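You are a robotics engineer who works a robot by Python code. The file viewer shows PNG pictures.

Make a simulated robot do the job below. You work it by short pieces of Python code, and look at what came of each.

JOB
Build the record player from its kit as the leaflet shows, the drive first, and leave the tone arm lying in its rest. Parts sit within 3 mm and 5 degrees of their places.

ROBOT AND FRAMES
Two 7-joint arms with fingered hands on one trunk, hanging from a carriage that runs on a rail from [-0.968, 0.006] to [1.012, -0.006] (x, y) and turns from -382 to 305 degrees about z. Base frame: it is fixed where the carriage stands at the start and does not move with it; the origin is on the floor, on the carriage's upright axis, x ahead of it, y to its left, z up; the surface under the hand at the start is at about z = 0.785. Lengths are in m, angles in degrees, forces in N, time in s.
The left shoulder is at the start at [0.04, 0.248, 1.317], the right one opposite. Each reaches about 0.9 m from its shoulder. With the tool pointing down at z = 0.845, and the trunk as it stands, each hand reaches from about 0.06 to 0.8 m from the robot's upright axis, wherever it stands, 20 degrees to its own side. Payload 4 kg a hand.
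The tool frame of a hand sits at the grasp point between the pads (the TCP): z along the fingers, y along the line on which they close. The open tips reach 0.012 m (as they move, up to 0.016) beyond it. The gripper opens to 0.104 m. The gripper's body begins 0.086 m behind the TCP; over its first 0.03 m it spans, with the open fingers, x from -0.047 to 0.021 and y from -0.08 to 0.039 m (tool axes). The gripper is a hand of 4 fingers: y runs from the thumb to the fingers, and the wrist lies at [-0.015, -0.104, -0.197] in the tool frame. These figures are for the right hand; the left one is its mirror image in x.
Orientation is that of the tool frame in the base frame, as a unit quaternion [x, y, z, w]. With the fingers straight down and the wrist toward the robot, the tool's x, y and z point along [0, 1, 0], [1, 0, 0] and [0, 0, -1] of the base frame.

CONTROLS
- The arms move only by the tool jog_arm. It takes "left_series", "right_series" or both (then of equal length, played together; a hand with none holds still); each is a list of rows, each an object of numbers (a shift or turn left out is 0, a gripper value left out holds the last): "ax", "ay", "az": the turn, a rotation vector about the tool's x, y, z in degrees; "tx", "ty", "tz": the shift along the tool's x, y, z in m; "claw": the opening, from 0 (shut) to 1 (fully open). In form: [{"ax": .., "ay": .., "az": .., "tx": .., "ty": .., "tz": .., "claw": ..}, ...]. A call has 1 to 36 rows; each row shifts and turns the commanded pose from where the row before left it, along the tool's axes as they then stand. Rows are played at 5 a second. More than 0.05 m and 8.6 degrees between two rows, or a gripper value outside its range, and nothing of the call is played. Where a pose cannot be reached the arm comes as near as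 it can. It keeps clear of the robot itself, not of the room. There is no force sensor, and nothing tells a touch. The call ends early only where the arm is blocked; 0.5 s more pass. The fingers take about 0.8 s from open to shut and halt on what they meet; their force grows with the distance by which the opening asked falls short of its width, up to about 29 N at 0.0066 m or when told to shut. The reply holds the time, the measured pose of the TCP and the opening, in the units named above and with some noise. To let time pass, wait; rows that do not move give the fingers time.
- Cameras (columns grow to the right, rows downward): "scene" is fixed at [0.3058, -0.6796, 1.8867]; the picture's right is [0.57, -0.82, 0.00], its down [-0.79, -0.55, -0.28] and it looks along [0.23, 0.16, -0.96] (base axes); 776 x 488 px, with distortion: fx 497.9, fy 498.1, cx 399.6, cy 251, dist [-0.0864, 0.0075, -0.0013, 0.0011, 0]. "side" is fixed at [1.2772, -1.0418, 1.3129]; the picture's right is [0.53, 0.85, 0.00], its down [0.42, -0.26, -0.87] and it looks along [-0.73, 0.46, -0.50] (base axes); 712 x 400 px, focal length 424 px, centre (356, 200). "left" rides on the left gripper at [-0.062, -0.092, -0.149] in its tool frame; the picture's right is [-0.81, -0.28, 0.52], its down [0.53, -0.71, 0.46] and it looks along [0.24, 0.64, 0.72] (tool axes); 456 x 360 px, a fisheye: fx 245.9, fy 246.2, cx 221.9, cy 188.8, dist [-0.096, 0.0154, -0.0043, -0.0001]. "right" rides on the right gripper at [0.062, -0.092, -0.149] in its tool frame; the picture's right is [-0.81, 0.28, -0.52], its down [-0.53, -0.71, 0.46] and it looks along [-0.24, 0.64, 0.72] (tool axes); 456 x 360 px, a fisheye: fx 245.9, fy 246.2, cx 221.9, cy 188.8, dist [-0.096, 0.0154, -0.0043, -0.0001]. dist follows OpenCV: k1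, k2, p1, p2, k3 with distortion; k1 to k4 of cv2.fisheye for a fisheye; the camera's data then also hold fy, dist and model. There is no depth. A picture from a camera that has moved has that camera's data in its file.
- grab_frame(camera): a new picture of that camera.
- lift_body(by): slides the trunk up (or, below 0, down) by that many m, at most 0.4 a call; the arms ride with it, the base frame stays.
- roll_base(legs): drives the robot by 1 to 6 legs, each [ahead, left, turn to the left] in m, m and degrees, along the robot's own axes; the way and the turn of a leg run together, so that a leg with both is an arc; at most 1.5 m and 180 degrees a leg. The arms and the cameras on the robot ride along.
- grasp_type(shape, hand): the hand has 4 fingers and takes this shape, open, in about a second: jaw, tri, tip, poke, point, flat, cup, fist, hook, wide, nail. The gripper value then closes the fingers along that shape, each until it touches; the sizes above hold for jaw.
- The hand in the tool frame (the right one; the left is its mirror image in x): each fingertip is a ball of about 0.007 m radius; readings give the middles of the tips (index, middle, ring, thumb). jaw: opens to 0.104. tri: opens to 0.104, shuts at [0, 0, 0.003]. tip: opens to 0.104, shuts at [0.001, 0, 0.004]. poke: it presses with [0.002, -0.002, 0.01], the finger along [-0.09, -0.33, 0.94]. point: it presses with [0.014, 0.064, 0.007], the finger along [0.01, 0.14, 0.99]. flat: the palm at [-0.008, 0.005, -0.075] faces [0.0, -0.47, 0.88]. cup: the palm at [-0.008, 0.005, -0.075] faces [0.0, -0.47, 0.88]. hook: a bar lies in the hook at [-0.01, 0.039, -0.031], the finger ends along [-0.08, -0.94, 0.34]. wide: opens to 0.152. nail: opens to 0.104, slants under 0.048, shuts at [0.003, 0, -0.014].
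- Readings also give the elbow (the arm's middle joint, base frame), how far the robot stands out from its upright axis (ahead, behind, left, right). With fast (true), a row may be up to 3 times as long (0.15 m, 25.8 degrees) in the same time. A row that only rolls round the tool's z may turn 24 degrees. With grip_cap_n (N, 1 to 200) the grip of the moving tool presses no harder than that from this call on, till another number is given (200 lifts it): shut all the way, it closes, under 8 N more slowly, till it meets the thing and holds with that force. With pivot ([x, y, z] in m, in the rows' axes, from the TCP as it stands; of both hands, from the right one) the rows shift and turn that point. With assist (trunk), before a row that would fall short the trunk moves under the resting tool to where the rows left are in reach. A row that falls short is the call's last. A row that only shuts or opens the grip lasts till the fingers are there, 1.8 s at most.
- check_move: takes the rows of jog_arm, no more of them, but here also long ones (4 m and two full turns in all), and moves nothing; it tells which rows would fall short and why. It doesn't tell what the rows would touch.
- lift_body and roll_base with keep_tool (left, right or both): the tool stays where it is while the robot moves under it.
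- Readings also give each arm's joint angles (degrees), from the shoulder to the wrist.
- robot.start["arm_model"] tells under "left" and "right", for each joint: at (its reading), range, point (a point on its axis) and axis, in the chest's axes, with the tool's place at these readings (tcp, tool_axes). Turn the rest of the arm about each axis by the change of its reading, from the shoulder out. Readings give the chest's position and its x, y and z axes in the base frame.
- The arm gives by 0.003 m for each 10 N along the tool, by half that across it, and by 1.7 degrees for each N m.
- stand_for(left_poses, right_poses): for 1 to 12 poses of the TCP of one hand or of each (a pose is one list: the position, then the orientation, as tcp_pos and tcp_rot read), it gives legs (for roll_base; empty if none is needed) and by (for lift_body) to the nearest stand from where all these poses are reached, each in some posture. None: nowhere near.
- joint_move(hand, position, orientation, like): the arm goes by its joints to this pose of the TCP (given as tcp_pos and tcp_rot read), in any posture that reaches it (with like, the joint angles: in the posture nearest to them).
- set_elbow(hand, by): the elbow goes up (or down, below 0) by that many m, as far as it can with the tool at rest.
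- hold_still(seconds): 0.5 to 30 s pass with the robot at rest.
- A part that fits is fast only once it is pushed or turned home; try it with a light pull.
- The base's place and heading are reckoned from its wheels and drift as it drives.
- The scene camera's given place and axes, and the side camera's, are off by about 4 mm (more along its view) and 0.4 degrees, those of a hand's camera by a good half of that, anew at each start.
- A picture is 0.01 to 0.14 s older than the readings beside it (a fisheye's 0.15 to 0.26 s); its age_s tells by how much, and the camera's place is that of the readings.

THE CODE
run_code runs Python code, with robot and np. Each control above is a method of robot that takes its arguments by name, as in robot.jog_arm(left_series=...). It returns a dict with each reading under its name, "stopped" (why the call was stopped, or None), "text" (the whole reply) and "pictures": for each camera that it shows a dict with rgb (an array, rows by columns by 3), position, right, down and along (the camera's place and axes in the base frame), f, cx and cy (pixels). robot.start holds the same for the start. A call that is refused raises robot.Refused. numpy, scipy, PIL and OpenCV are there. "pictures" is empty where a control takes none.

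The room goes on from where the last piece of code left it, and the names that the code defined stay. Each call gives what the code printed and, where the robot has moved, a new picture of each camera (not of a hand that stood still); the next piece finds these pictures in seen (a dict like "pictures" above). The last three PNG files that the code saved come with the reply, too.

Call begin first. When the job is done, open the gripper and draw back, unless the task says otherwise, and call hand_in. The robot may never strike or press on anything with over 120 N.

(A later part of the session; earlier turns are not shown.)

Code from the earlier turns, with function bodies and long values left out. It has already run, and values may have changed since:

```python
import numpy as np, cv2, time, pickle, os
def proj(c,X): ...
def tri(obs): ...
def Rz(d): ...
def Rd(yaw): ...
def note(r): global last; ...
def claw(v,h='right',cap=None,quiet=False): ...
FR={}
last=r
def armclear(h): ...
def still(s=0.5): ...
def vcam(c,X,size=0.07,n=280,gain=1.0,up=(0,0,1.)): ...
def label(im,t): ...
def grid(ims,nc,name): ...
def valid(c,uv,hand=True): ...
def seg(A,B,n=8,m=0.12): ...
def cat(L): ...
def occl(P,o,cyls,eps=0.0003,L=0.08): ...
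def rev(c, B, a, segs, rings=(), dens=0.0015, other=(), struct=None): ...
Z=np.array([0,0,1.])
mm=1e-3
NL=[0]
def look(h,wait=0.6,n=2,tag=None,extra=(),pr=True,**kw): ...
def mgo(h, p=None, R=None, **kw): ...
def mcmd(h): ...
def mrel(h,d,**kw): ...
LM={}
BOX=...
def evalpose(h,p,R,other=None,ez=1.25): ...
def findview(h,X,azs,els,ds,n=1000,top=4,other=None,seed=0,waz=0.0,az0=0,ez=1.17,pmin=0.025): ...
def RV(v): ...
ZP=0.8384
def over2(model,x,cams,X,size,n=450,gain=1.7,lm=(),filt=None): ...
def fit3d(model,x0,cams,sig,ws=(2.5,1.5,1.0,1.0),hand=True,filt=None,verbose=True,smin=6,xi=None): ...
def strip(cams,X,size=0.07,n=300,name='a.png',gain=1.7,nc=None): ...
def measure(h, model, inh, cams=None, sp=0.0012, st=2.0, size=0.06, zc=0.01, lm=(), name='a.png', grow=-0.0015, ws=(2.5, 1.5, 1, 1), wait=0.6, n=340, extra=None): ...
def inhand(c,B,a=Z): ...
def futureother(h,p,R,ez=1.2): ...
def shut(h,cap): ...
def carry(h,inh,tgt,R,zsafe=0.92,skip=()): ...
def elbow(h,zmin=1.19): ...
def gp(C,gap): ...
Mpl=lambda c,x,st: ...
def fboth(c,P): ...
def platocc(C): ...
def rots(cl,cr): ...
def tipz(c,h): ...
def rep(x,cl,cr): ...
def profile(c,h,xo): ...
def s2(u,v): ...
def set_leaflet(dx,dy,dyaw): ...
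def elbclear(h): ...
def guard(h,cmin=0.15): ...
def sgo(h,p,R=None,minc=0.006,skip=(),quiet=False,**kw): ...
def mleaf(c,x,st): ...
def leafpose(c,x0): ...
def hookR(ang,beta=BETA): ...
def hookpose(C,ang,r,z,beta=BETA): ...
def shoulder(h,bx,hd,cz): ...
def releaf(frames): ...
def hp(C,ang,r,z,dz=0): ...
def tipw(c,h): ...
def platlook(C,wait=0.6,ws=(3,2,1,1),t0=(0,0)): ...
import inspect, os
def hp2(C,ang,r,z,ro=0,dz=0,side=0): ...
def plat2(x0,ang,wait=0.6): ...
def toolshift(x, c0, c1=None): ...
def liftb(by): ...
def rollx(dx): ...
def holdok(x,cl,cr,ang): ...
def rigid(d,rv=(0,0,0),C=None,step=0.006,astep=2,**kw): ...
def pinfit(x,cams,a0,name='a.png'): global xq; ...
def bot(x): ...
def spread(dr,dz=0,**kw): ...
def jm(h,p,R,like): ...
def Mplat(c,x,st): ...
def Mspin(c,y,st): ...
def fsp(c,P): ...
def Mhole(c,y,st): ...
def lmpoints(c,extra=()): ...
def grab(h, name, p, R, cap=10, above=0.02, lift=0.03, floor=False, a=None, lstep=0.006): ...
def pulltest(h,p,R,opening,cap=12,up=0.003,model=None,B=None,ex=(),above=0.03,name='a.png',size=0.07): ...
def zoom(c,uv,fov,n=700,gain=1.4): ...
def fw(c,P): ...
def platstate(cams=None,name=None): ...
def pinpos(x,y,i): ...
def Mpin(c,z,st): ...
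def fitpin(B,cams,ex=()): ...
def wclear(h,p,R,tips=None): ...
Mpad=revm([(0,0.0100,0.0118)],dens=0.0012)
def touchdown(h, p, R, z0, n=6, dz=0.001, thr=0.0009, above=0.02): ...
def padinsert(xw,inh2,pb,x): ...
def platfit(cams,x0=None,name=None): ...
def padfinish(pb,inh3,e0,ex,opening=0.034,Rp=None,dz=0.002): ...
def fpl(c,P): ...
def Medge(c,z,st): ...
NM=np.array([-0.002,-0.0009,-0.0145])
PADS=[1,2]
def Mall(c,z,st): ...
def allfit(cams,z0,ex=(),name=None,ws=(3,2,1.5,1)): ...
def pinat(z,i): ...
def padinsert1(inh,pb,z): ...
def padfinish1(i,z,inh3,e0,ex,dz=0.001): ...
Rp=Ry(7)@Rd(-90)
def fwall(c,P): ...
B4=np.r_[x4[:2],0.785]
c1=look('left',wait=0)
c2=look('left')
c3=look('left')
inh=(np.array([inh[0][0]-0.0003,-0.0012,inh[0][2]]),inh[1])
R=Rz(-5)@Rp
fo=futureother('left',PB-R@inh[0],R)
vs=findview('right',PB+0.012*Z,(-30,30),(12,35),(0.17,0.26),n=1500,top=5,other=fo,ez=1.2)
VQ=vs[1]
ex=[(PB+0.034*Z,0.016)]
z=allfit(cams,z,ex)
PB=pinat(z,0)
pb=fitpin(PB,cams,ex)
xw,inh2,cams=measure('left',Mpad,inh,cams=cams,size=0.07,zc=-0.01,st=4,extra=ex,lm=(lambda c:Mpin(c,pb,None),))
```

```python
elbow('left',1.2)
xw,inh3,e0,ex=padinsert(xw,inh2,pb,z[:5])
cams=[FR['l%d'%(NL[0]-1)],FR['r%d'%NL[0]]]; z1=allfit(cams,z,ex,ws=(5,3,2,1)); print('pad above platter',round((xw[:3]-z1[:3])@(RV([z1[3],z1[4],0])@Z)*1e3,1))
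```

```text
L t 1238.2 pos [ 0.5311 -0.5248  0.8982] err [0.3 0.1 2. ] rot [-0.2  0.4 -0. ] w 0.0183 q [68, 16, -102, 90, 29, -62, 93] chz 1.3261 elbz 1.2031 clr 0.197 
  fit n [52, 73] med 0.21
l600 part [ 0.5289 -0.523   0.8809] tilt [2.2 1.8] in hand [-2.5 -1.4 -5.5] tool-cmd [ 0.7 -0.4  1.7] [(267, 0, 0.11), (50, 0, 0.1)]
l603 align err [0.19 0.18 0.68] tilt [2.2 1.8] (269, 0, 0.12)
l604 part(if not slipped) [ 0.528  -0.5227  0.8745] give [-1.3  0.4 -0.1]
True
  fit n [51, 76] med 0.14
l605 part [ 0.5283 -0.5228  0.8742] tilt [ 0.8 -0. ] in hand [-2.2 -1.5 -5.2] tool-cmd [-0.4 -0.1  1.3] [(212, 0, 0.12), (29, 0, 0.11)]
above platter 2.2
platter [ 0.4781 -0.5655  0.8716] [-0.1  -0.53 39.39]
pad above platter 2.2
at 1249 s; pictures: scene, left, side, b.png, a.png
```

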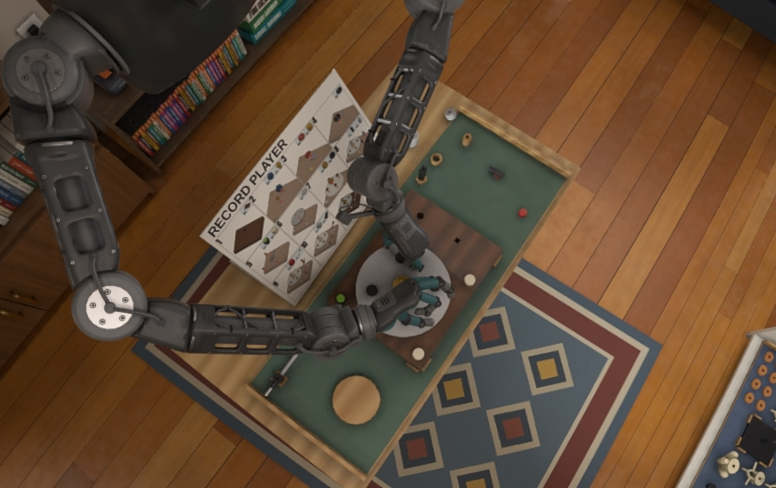

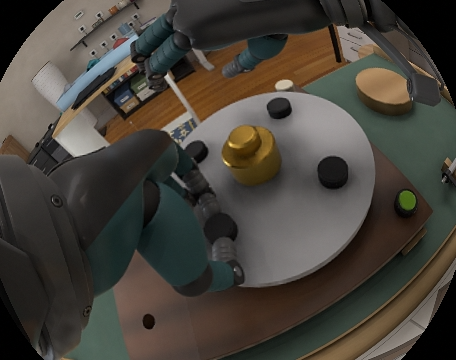

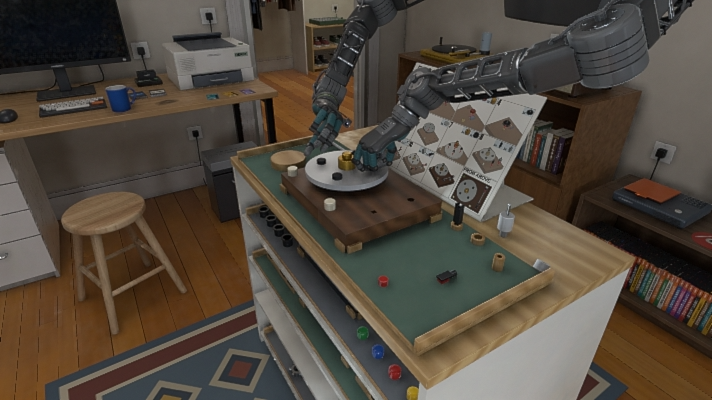

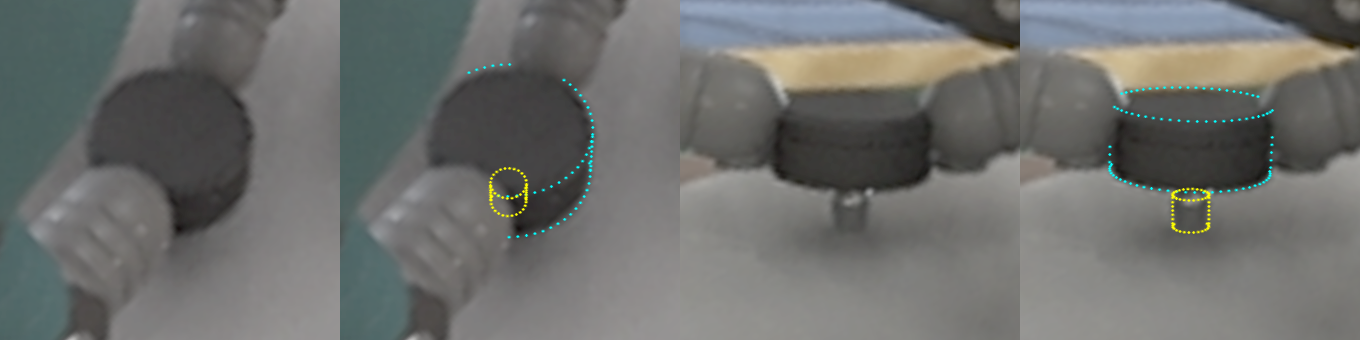

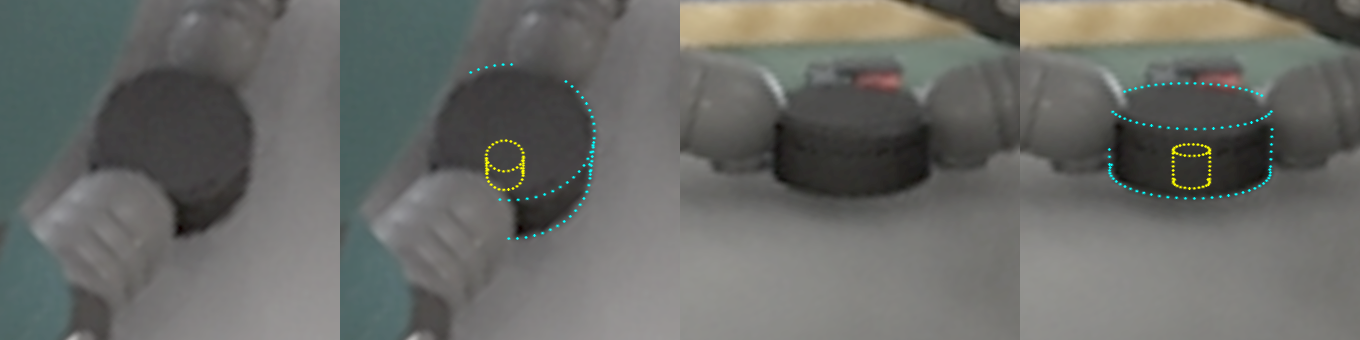

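```python
x,xs=padfinish(pb,inh3,e0,ex,Rp=Rd(-100)); PADS.append(0)
```

```text
l607 part(if not slipped) [ 0.5284 -0.5227  0.8728] give [-1.1  0.3  0.4]
platter [ 0.4783 -0.5651  0.8715] [-0.26 -0.16]
seated [ 0.5293 -0.5235  0.8714] d [ 0.09 -0.28 -0.62] tilt [-0.2  2. ]
above platter -0.1
press: tool-p [ 0.2 -1.7 -3.7] give [ 0.2 -1.7  3.8] [-0.0042, -0.0027, 0.0016]
platter [ 0.4784 -0.5649  0.8714] [-0.96  0.26]
seated [ 0.528  -0.5213  0.8706] d [-1.32  2.13 -0.78] tilt [-0.7  2.4]
above platter 0.1 r 66.0 ang 41.3
at 1265 s; pictures: scene, left, side, b.png, a.png, c.png
```

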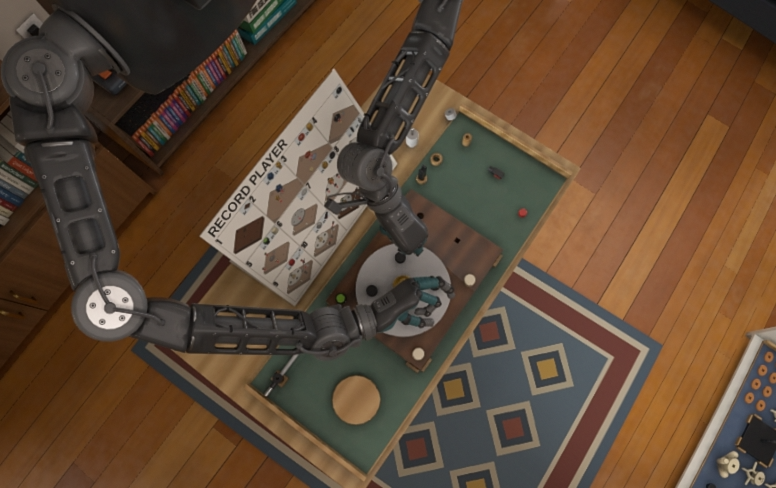

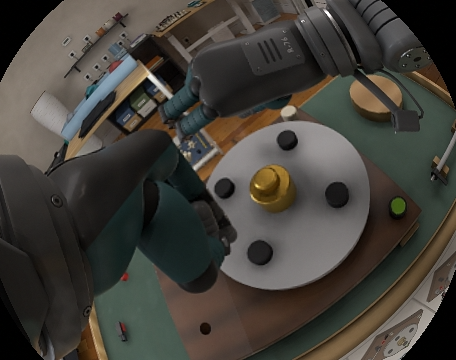

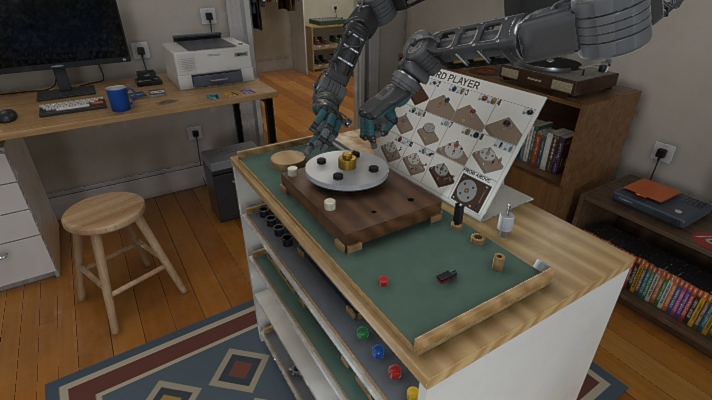

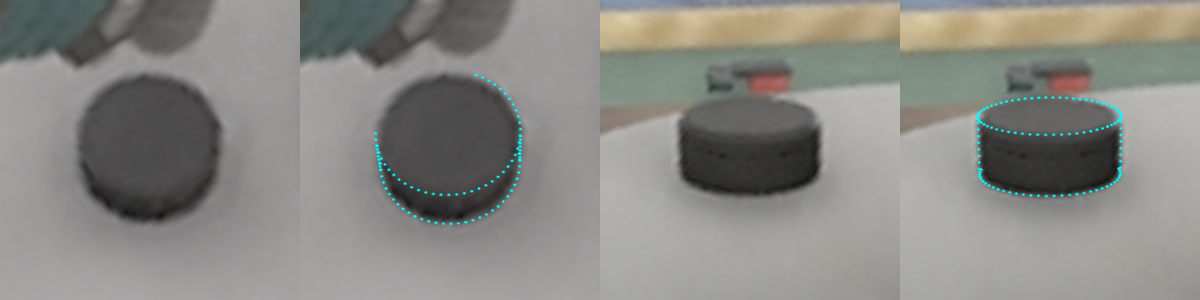

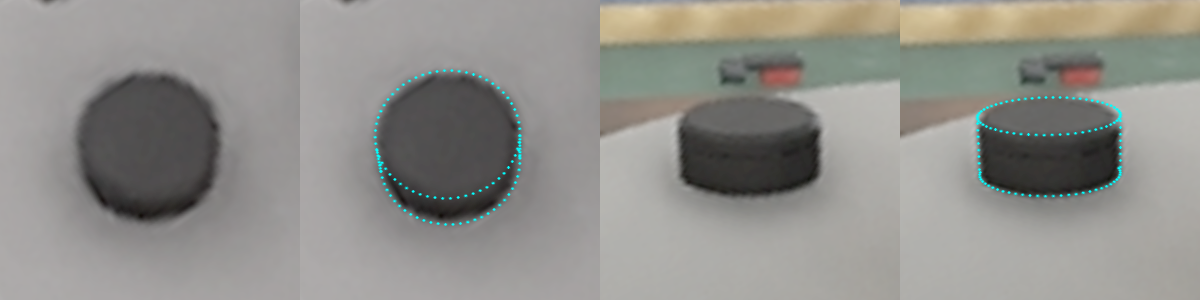

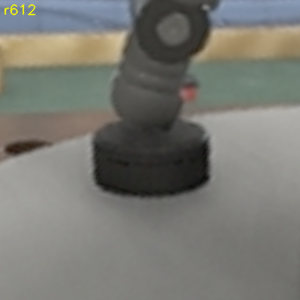

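```python
def padtest(i,z,R,turn=0.0,side=True):
    B=pinat(z,i); ex=[(B+0.012*Z,0.018)]
    if last['left_shape']!='nail': note(robot.grasp_type(shape='nail',hand='left'))
    claw(0.034/0.104,'left',cap=6,quiet=True)
    p=np.r_[(B-R@NM)[:2],B[2]-0.0052]; print('wclear',wclear('left',p,R))
    sgo('left',np.r_[p[:2],0.925],R,quiet=True)
    c0,c1,_=grab('left','',p,R,cap=6,above=0.025,lift=0); e0=c1['tool'][0]-c1['cmd'][0]
    o1=look('right',wait=0,pr=False,extra=ex) if side else None
    za=allfit([c1]+([o1] if side else []),z,ex)
    mrel('left',[0,0,0.004],step=0.001,quiet=True,check=False); c2=look('left',pr=False,extra=ex); o2=look('right',wait=0,pr=False,extra=ex) if side else None
    zb=allfit([c2]+([o2] if side else []),za,ex,ws=(5,3,2,1))
    print('pull give',((c2['tool'][0]-c2['cmd'][0]-e0)*1e3).round(1),'hand rose',round((c2['tool'][0][2]-c1['tool'][0][2])*1e3,1),'platter rose there',round((pinat(zb,i)[2]-pinat(za,i)[2])*1e3,1),last['left_width'])
    strip(([o1,o2] if side else [])+[c1,c2],B+0.005*Z,0.06,380,'a.png',1.4)
    mrel('left',[0,0,-0.0032],step=0.002,quiet=True,check=False)
    if turn:
        zt=zb.copy(); zt[5]+=turn; d=(pinat(zt,i)-pinat(zb,i))*[1,1,0]; mrel('left',d,step=0.001,quiet=True,check=False); still(0.6); zb=zt
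    claw(0.034/0.104,'left',cap=6,quiet=True); mrel('left',[0,0,0.06],step=0.01,quiet=True)
    cams=[look('left',pr=False)]+([look('right',wait=0,pr=False)] if side else []); return allfit(cams,zb,ws=(5,3,2,1))
z=np.r_[x,41.3]
z=padtest(0,z,Rd(-100),turn=44.75-41.3)
```

```text
wclear 0.0078
l617 servo err [-0.14  0.64  0.35] (208, 1, 0.1)
l618 tool [ 0.5302 -0.5229  0.8649] -cmd [0.36 0.11 1.86] [-0.04  0.22  0.25] -avg [ 0.64 -0.91  0.61] q (199, 1, 0.09)
shut 0.0183 [[-0.003, 0.0159, -0.0138], [0.0092, -0.0036, -0.057], [0.0255, -0.0056, -0.0639], [-0.003, -0.0185, -0.0155]]
w 0.0183 [[-0.003, 0.0159, -0.0138], [0.0086, -0.002, -0.0584], [0.0252, -0.0054, -0.0657], [-0.003, -0.0185, -0.0155]]
platter [ 0.4789 -0.5649  0.8715] [-0.99  0.59 40.7 ]
platter [ 0.4778 -0.5654  0.8715] [-0.57 -0.73 40.47]
pull give [-0.5 -0.4 -1.2] hand rose 2.8 platter rose there 1.5 0.0179
platter [ 0.4784 -0.565   0.8713] [-1.14 -0.05 44.22]
at 1284 s; pictures: scene, left, side, a.png
```

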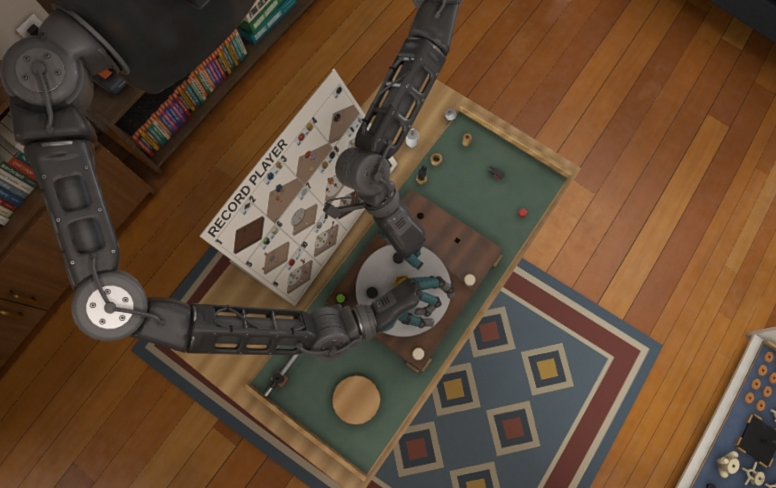

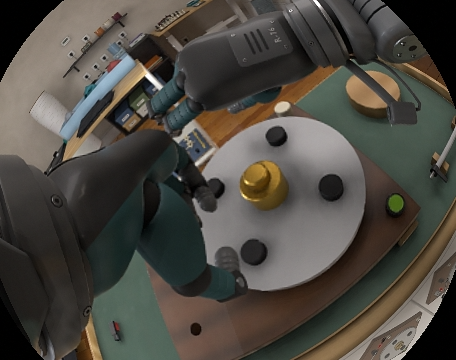

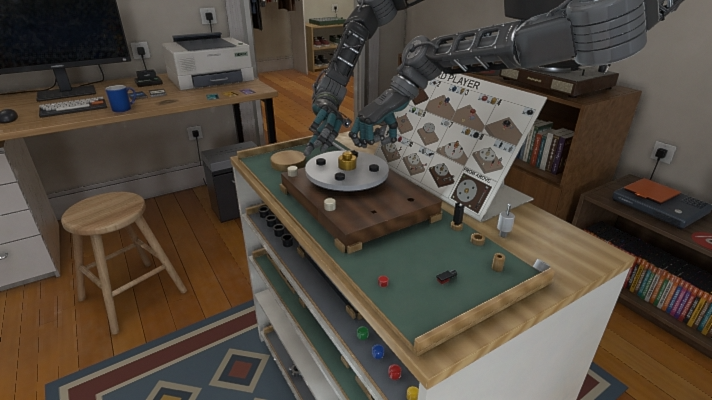

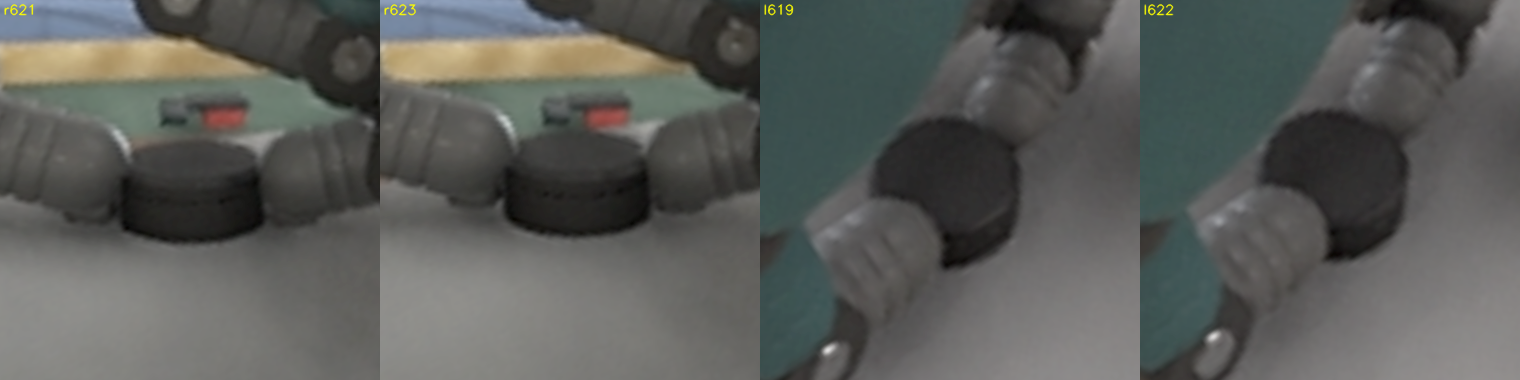

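```python
sgo('right',VQ[0]+[0,0,0.03],VQ[1],quiet=True); sgo('right',VQ[0]+[-0.17,0.0,0.04],VQ[1])
z=padtest(3,z,Rd(-115),side=False); os.replace('a.png','b.png')
z=padtest(1,z,Rd(-115),side=False)
```

```text
R t 1287.4 pos [ 0.3057 -0.6498  0.9768] err [ 0.6 -0.5  0.4] rot [-0.2 -0.  -0. ] w 0.0566 q [71, 56, -108, 69, 30, 47, 6] chz 1.3232 elbz 1.2474 clr 0.270 
wclear 0.0294
l628 servo err [-0.2  -0.39  0.07] (215, 0, 0.09)
l629 tool [ 0.5258 -0.6143  0.8664] -cmd [-0.25 -0.56  1.24] [0.14 0.11 0.22] -avg [ 0.61 -0.21  0.28] q (210, 0, 0.1)
shut 0.0175 [[-0.0034, 0.0152, -0.0144], [0.0098, -0.0032, -0.0568], [0.0249, -0.0056, -0.0633], [-0.0032, -0.0181, -0.0149]]
w 0.0175 [[-0.0034, 0.0152, -0.0144], [0.0085, -0.0028, -0.0597], [0.0254, -0.0051, -0.0651], [-0.0032, -0.0181, -0.0149]]
platter [ 0.4778 -0.5647  0.8715] [-0.4  -0.69 44.16]
platter [ 0.4777 -0.5643  0.8715] [-1.07 -1.08 43.97]
pull give [-0.2  0.4 -0.9] hand rose 3.1 platter rose there 0.9 0.0169
platter [ 0.4777 -0.5644  0.8715] [-0.96 -1.18 43.8 ]
wclear 0.0143
l636 servo err [ 0.4  -0.82 -0.68] (158, 3, 0.11)
l637 tool [ 0.4342 -0.5177  0.8648] -cmd [ 0.43 -0.09  2.56] [0.14 0.14 0.3 ] -avg [ 1.31 -0.6  -0.4 ] q (152, 4, 0.11)
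shut 0.0184 [[-0.0027, 0.0168, -0.0124], [0.0085, -0.0036, -0.0577], [0.0251, -0.0058, -0.0656], [-0.0029, -0.0177, -0.0147]]
w 0.0184 [[-0.0027, 0.0168, -0.0124], [0.0086, -0.0024, -0.0591], [0.0251, -0.0051, -0.0648], [-0.0029, -0.0177, -0.0147]]
platter [ 0.4777 -0.5654  0.8716] [-0.81 -1.04 43.42]
platter [ 0.4787 -0.5658  0.8715] [ 0.09  0.15 44.14]
pull give [ 0.3 -1.2 -1.7] hand rose 2.3 platter rose there 1.7 0.0178
platter [ 0.4781 -0.5649  0.8716] [-1.82 -0.42 44.57]
at 1320 s; pictures: scene, right, left, side, b.png, a.png
```

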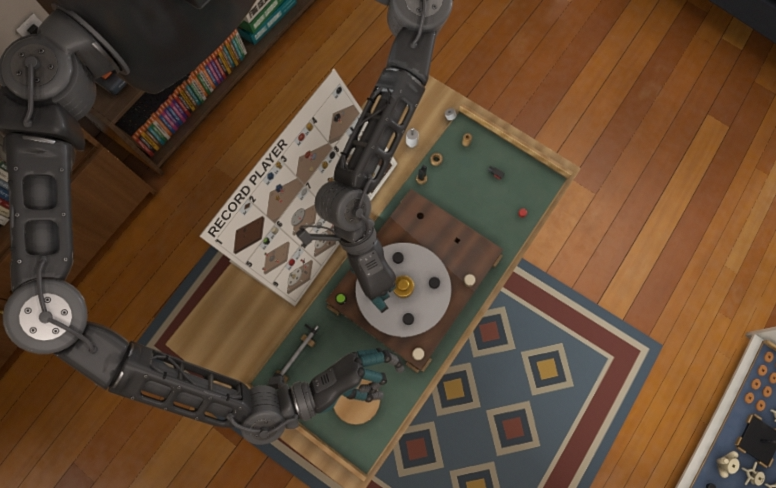

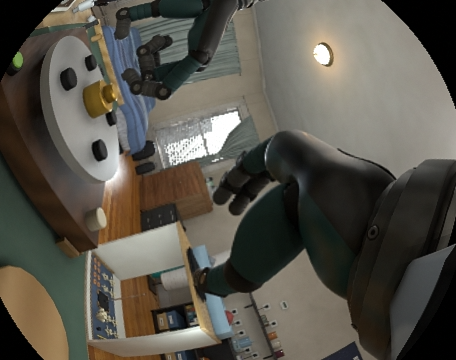

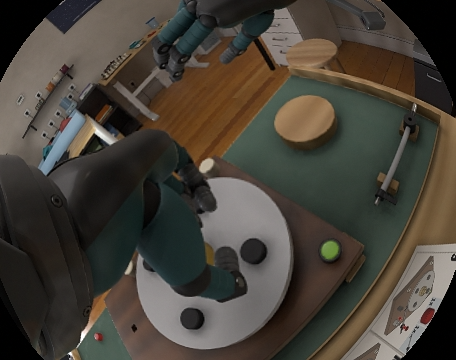

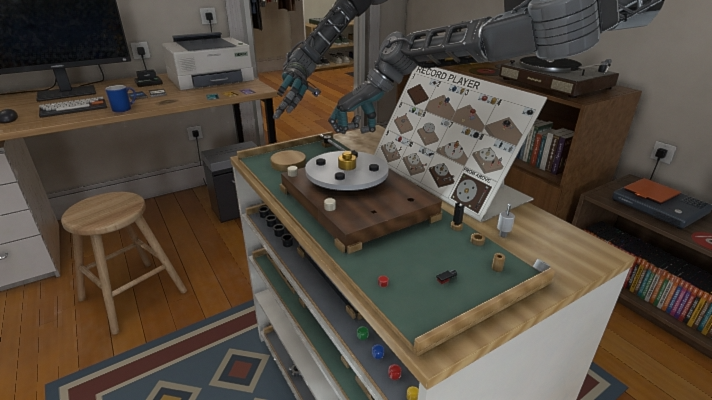

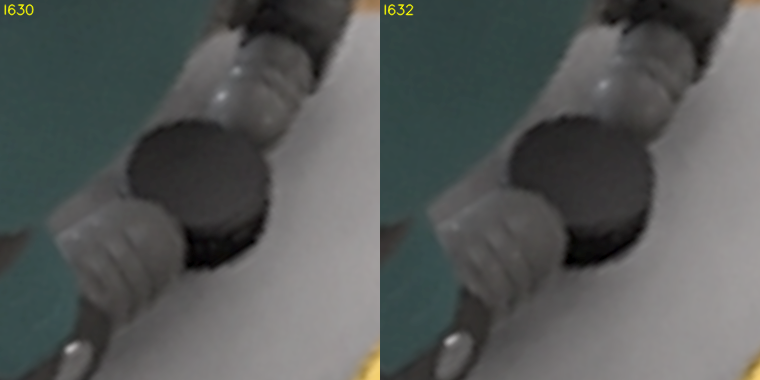

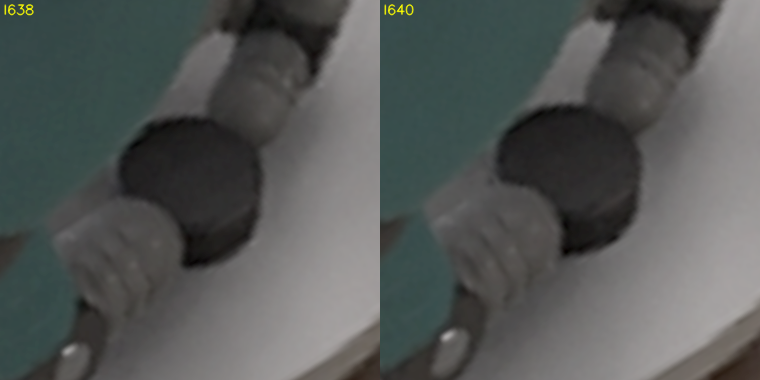

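```python
sgo('left',[0.56,-0.56,0.945],Rd(-115),quiet=True)
def bestviews(X,n=6,mind=0.03,kmin=0,dmax=0.35,minang=12):
    out=[]
    for k,c in FR.items():
        if c.get('model')!='fisheye' or 'read' not in c: continue
        if k[0] in 'lr' and k[1:].isdigit() and int(k[1:])<kmin: continue
        d=X-np.asarray(c['position']); L_=np.linalg.norm(d)
        if L_>dmax or d@c['along']<0.02: continue
        P=X+0.015*np.array([[1,0,0],[-1,0,0],[0,1,0],[0,-1,0],[0,0,1],[0,0,-1.]])
        if not valid(c,proj(c,P)).all(): continue
        try:
            if not fboth(c,P).all(): continue
        except Exception: pass
        out.append((L_,k,d/L_))
    out.sort(key=lambda a:a[0]); sel=[]
    for L_,k,d in out:
        if all(np.degrees(np.arccos(min(1,d@d2)))>minang for _,d2 in sel): sel.append((k,d))
        if len(sel)>=n: break
    return [k for k,_ in sel]
XR=np.array([0.737,-0.444,0.835]); kr=bestviews(XR,10); print(kr)
grid([label(vcam(FR[k],XR,0.085,300,1.8)['rgb'],k) for k in kr],5,'a.png')
XPI=np.array([0.801,-0.367,0.825]); kp=bestviews(XPI,10); print(kp)
grid([label(vcam(FR[k],XPI,0.11,300,1.3)['rgb'],k) for k in kp],5,'b.png')
grid([zoom(FR['L3'],(160,115),0.55),zoom(FR['L2'],(158,140),0.5)],2,'c.png')
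```

```text
['l410', 'l111', 'B1', 'A8', 'A5', 'l391', 'A3']
['l110', 'A8', 'A3']
at 1322 s; pictures: scene, left, side, a.png, b.png, c.png
```

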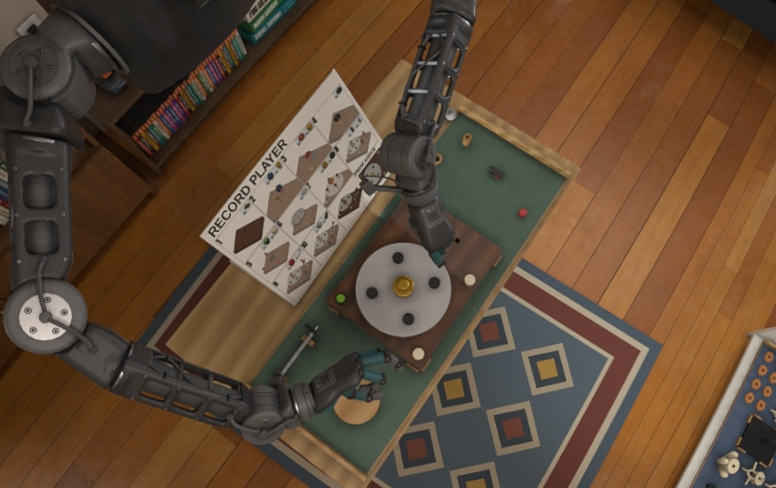

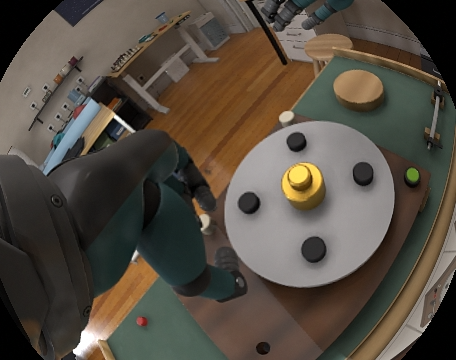

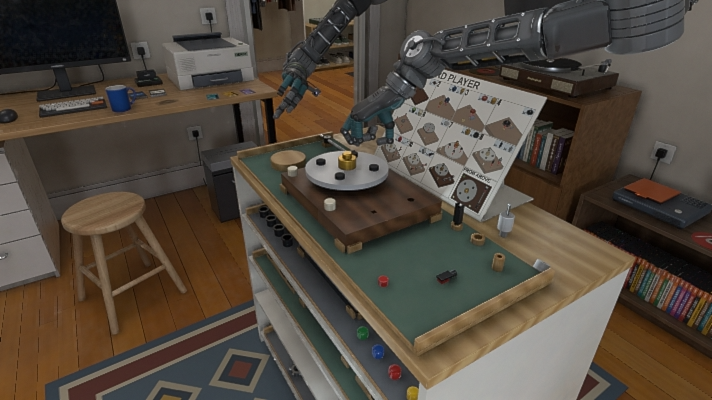

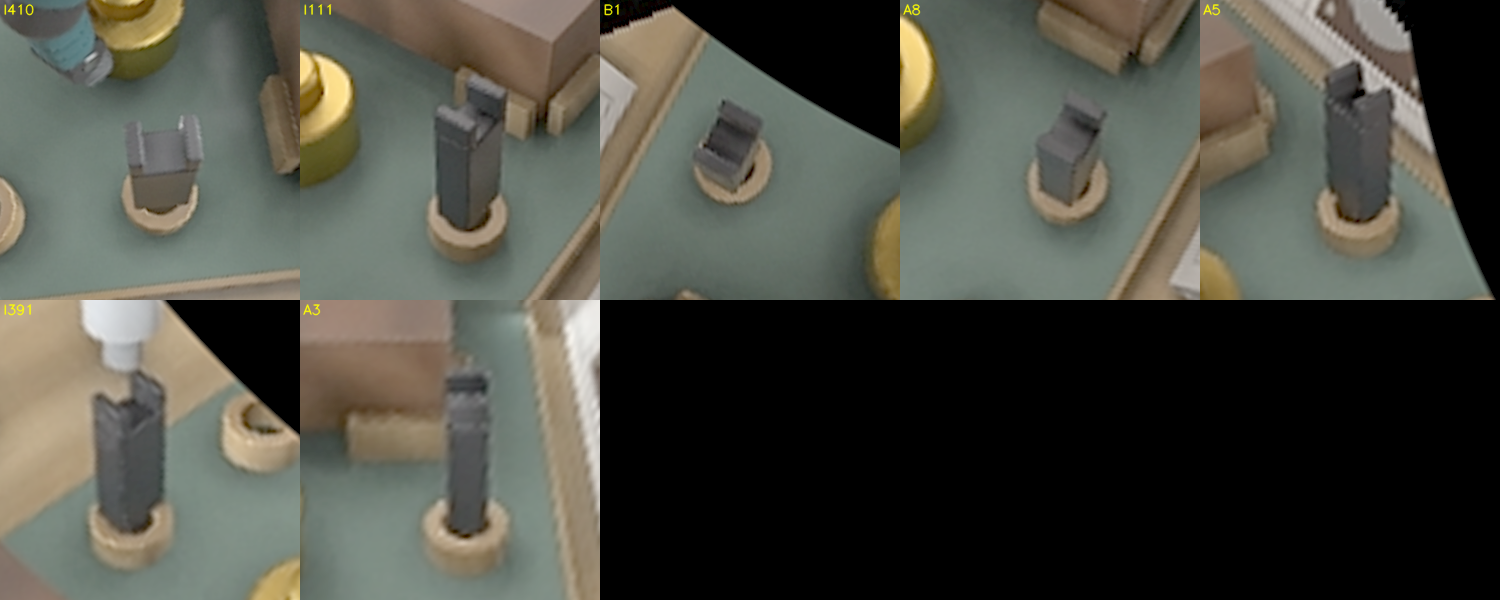

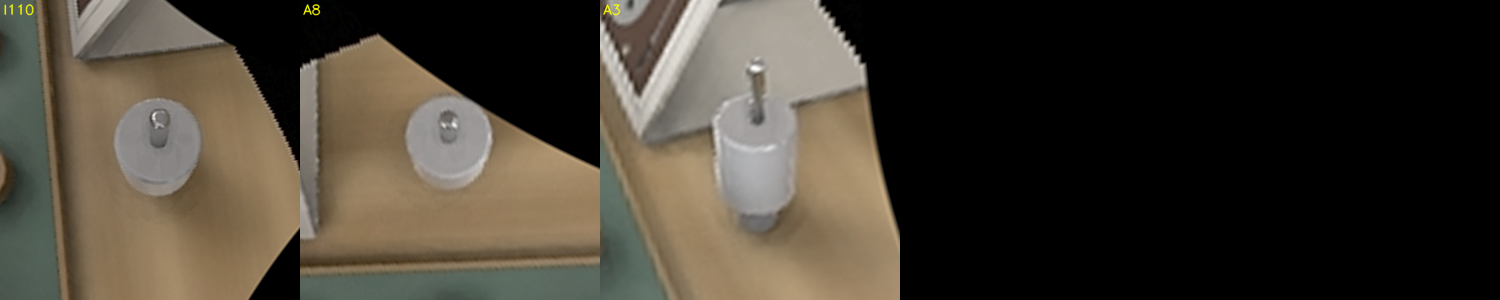

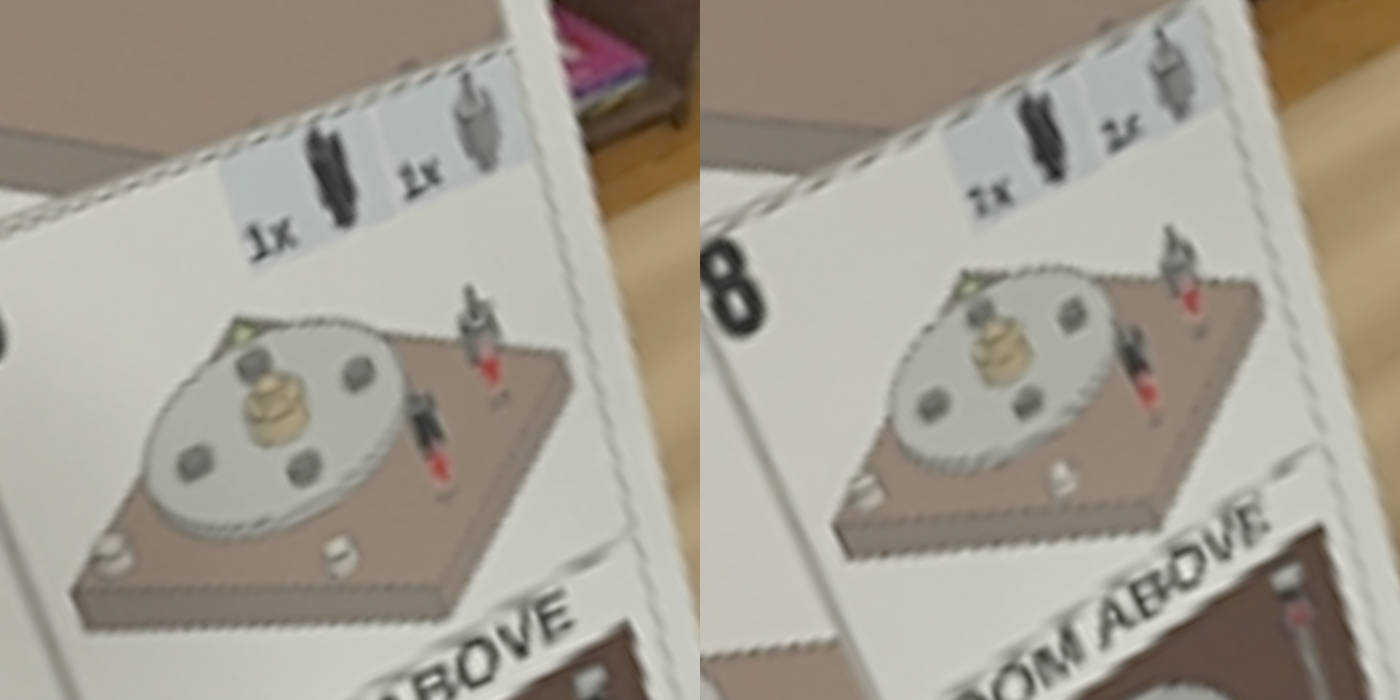

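```python
def boxocc(P,o,boxes,L=0.07):
    d=o-P; d/=np.linalg.norm(d,axis=1,keepdims=True); t=np.arange(0.0007,L,0.0005); Q=P[:,None]+t[None,:,None]*d[:,None]; hid=np.zeros(len(P),bool)
    for C,s,R in boxes: hid|=(np.abs((Q-C)@R)<np.array(s)/2-0.0002).all(-1).any(1)
    return hid
def wire(c,segs,boxes,st,dens=0.0015,cyls=()):
    # segs: list of (A,B); hidden ones dropped
    ns=[int(np.clip(np.linalg.norm(np.subtract(B,A))/dens,2,25)) for A,B in segs] if st is None else st[0]
    P,T=cat([seg(A,B,n,0.15) for (A,B),n in zip(segs,ns)])
    if st is None:
        o=np.asarray(c['position']); keep=~boxocc(P,o,boxes)
        if len(cyls): keep&=~occl(P,o,list(cyls))
        st=(ns,keep)
    return P[st[1]],T[st[1]],st
def restgeo(B,R,sx,sy,h1,h2,t,peg=0,pw=0.0102):
    # B: centre of the column's underside
    prof=[(-sx/2,0),(sx/2,0),(sx/2,h2),(sx/2-t,h2),(sx/2-t,h1),(-sx/2+t,h1),(-sx/2+t,h2),(-sx/2,h2)]; W=lambda x,y,z:B+R@np.array([x,y,z]); S=[]
    for i,(x,z) in enumerate(prof):
        x2,z2=prof[(i+1)%8]
        for y in(-sy/2,sy/2): S.append((W(x,y,z),W(x2,y,z2)))
        S.append((W(x,-sy/2,z),W(x,sy/2,z)))
    bx=[(W(0,0,h1/2),(sx,sy,h1),R)]+[(W(s*(sx-t)/2,0,h2/2),(t,sy,h2),R) for s in(1,-1)]
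    if peg:
        cs=[(pw/2,pw/2),(-pw/2,pw/2),(-pw/2,-pw/2),(pw/2,-pw/2)]
        for i,(x,y) in enumerate(cs): S+=[(W(x,y,0),W(x,y,-peg)),(W(x,y,-peg),W(*cs[(i+1)%4],-peg))]
        bx.append((W(0,0,-peg/2),(pw,pw,peg),R))
    return S,bx
def Mrest0(c,x,st): return wire(c,*restgeo(x[:3],RV([x[9],x[10],0])@Rz(x[3]),*x[4:9]),st)
cs=[FR[k] for k in ['l410','l111','l405','A8','A5','l391','A3','B1']]
print(tri([(FR['l111'],proj(FR['l111'],XR)),(FR['l391'],proj(FR['l391'],XR))])[0])
xr=fit3d(Mrest0,[0.7375,-0.4435,0.810,0,0.018,0.012,0.040,0.049,0.003,0,0],cs,[2*mm,2*mm,3*mm,8,2*mm,2*mm,3*mm,3*mm,1*mm,1.5,1.5],ws=(5,4,3,2,1.5,1,1),filt=fboth); print(xr)
grid(over2(Mrest0,xr,cs,XR,0.075,n=300,gain=1.9)[1::2],4,'a.png')
Mpil0=lambda c,x,st: rev(c,np.r_[x[:2],0.785],Z,[(0,x[2],x[3]),(x[2],x[4],x[5]),(x[4],x[6],x[7])],dens=0.0015,struct=st)
cp=[FR[k] for k in ['l110','A8','A3','l391','l361','l583']]
xp=fit3d(Mpil0,[0.801,-0.367,0.014,0.0078,0.052,0.014,0.080,0.003],cp,[2*mm,2*mm,3*mm,1*mm,4*mm,1*mm,4*mm,0.5*mm],ws=(5,4,3,2,1.5,1,1),filt=fboth); print(xp)
grid(over2(Mpil0,xp,cp,XPI,0.11,n=300,gain=1.2)[1::2],3,'b.png')
```

```text
[ 0.737 -0.444  0.835]
  fit n [97, 128, 120, 116, 95, 111, 138, 85] med 0.23
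[ 0.7343 -0.4388  0.8075  0.1013  0.0172  0.0116  0.0471  0.0493  0.0028 -0.0487  0.6485]
  fit n [165, 161, 192, 95, 201, 160] med 0.23
[ 0.8008 -0.3641  0.0198  0.0077  0.0522  0.0151  0.0781  0.0029]
at 1322 s; pictures: a.png, b.png
```

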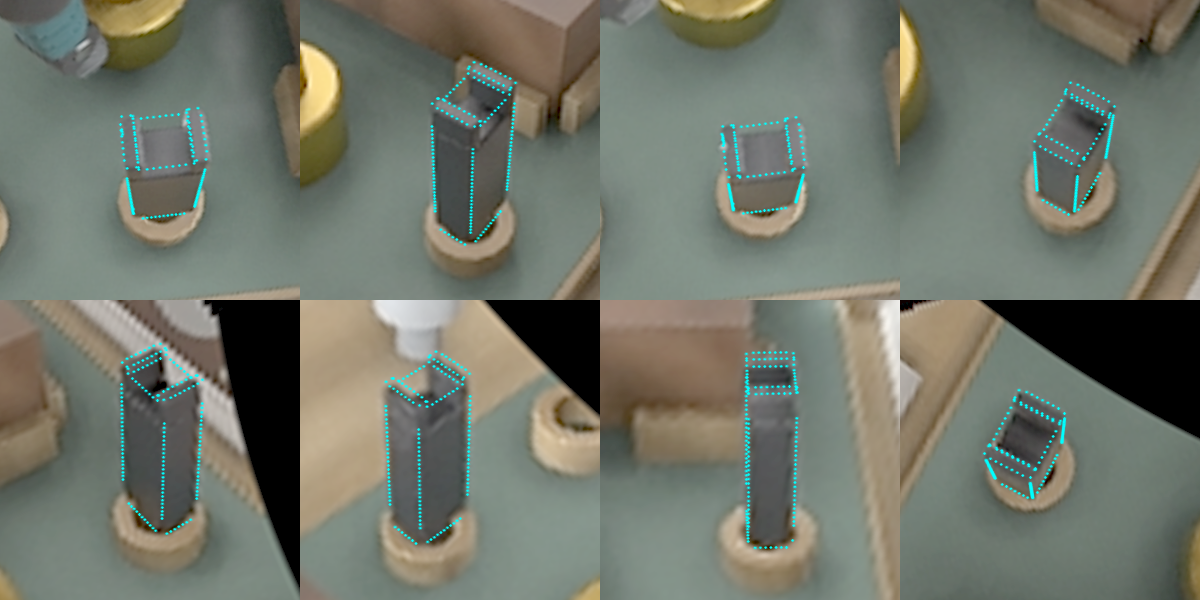

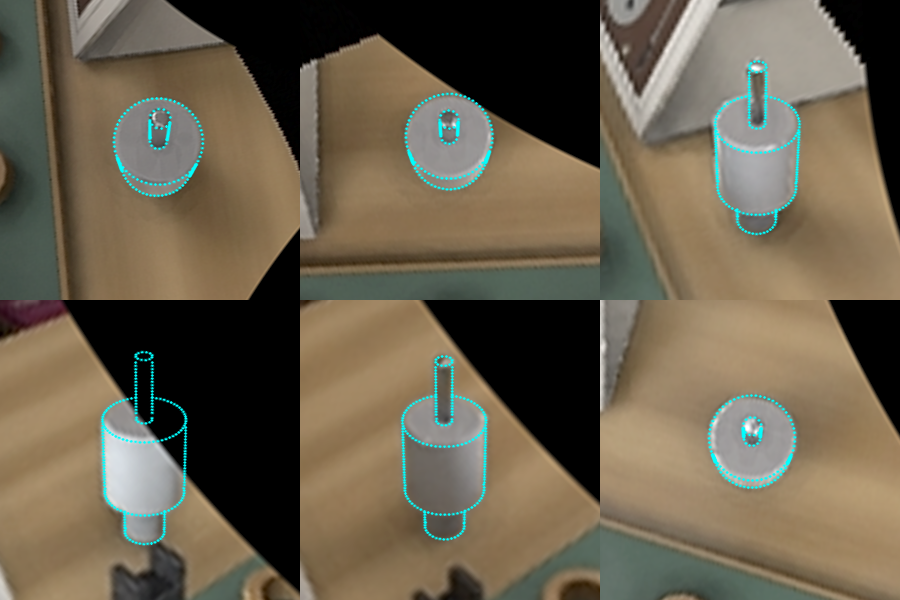

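```python
x0=xr.copy(); x0[6]=0.041; x0[9:]=0
xr=fit3d(Mrest0,x0,cs,[1*mm,1*mm,1*mm,3,1*mm,1*mm,1.5*mm,1*mm,0.5*mm,1,1],ws=(2,1.5,1,1),filt=fboth); print(xr)
grid(over2(Mrest0,xr,cs,xr[:3]+0.025*Z,0.07,n=300,gain=1.9)[1::2],4,'a.png')
XPIL=xp.copy()
print(evalpose('left',np.r_[xr[:2],0.845],Rd(-90),ez=1.22))
SQ=np.array([0.6414,-0.5965,ZP]); HT=np.array([0.6420,-0.4965,ZP])
BOX['platter']=(0.376,0.581,-0.668,-0.463,0.884)
fo=futureother('left',SQ+0.04*Z,Rd(-90))
vs=findview('right',SQ+0.015*Z,(-20,70),(15,40),(0.15,0.24),n=2500,top=6,other=fo,ez=1.2)
```

```text
fit n [161, 144, 156, 146, 114, 129, 142, 119] med 0.26
[ 0.7345 -0.4387  0.8075  0.7244  0.0175  0.0114  0.0405  0.0483  0.0033  0.4493  0.0965]
{'env': (np.float64(-0.012), 'parts'), 'pair': np.float64(0.389), 'q': array([  68.,   43., -115.,  114.,   14.,  -65.,  103.]), 'e': np.float64(0.0), 'aenv': np.float64(0.049), 'apair': np.float64(0.377), 'elb': array([ 1.05, -0.28,  1.22])}
  future [ 67.  23. -98.  83.  31. -60.  82.] 0.0
0 az -13 el 34 d 0.187 [110.  73.] -26 [ 0.5705 -0.7203  0.8998] env 0.018 pair 0.032 [  69.   18. -104.   56.  -39.    4.   76.] [ 0.28 -0.33  1.21]
1 az -20 el 30 d 0.218 [ 80. 114.] -29 [ 0.5536 -0.6956  0.9366] env 0.023 pair 0.043 [ 66.  29. -99.  69.  59.  11. -23.] [ 0.22 -0.31  1.2 ]
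2 az -9 el 30 d 0.216 [ 67. 107.] -39 [ 0.5803 -0.7079  0.9621] env 0.021 pair 0.035 [ 67.  25. -99.  59.  27.  26.  -0.] [ 0.24 -0.32  1.2 ]
3 az -13 el 29 d 0.219 [ 62. 120.] -18 [ 0.5478 -0.7128  0.9254] env 0.02 pair 0.066 [  67.   25. -103.   57.   38.   19.   12.] [ 0.24 -0.32  1.2 ]
4 az -13 el 31 d 0.231 [100. 132.] -24 [ 0.5634 -0.6915  0.9211] env 0.02 pair 0.033 [ 66.  25. -98.  57.  -3.  22.  42.] [ 0.24 -0.32  1.2 ]
5 az -14 el 34 d 0.224 [104. 123.] -22 [ 0.565  -0.6954  0.9155] env 0.02 pair 0.033 [ 66.  24. -96.  59. -27.  16.  65.] [ 0.25 -0.32  1.2 ]
at 1322 s; pictures: a.png
```

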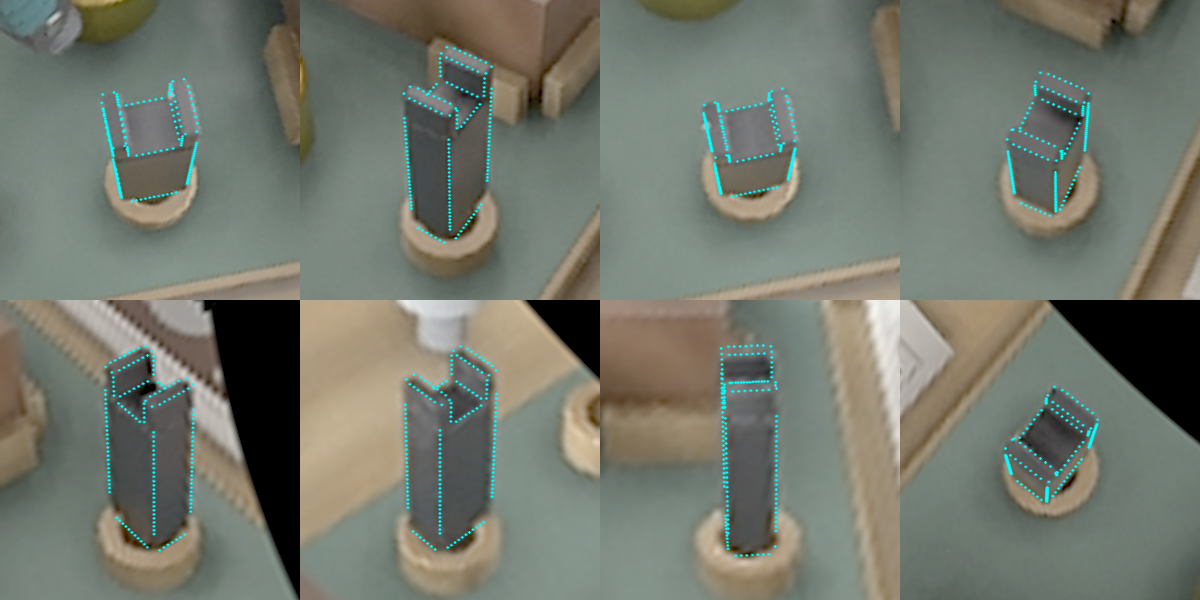

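```python
VS=vs[2]
note(robot.grasp_type(shape='tri',hand='left')); claw(0.03/0.104,'left',cap=10,quiet=True)
R=Rd(-90+0.4)
sgo('left',[0.70,-0.50,0.94],Rd(-100),quiet=True); elbow('left',1.25)
sgo('left',[xr[0],xr[1],0.92],R); elbow('left',1.24)
mgo('left',[xr[0],xr[1],0.885],step=0.012); c=look('left')
RD=xr[4:9].copy()
def Mrest(c,x,st): return wire(c,*restgeo(x[:3],RV([x[3],x[4],0])@Rz(x[5]),*RD,peg=PEG),st)
PEG=0
x6=fit3d(Mrest,np.r_[xr[:3],0,0,xr[3]],[c]+cs[:3],[0.7*mm]*3+[1,1,2],filt=fboth); print(x6)
grid(over2(Mrest,x6,[c],xr[:3]+0.03*Z,0.08,n=450,gain=1.9),2,'a.png'); print(armclear('left'))
```

```text
L t 1327.9 pos [ 0.7347 -0.441   0.9217] err [ 0.2 -1.8  1.7] rot [-0.2  0.1  0.1] w 0.0289 q [68, 50, -104, 125, 21, -72, 94] chz 1.3259 elbz 1.2337 clr 0.141 
L t 1329.0 pos [ 0.7351 -0.4388  0.8852] err [0.6 0.4 0.2] rot [-0.1  0.1  0.1] w 0.0289 q [66, 48, -107, 120, 17, -70, 96] chz 1.3231 elbz 1.2181 clr 0.120 
l642 tool [ 0.7348 -0.4388  0.8855] -cmd [ 0.28 -0.15  0.54] [-0.14  0.04  0.01] -avg [ 0.9  -0.26 -0.02] q (287, 11, 0.08)
  fit n [90, 163, 141, 154] med 0.26
[ 0.7345 -0.4388  0.8079  0.2683  0.1941  1.4632]
0.12006025451587886
at 1330 s; pictures: scene, left, side, a.png
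```

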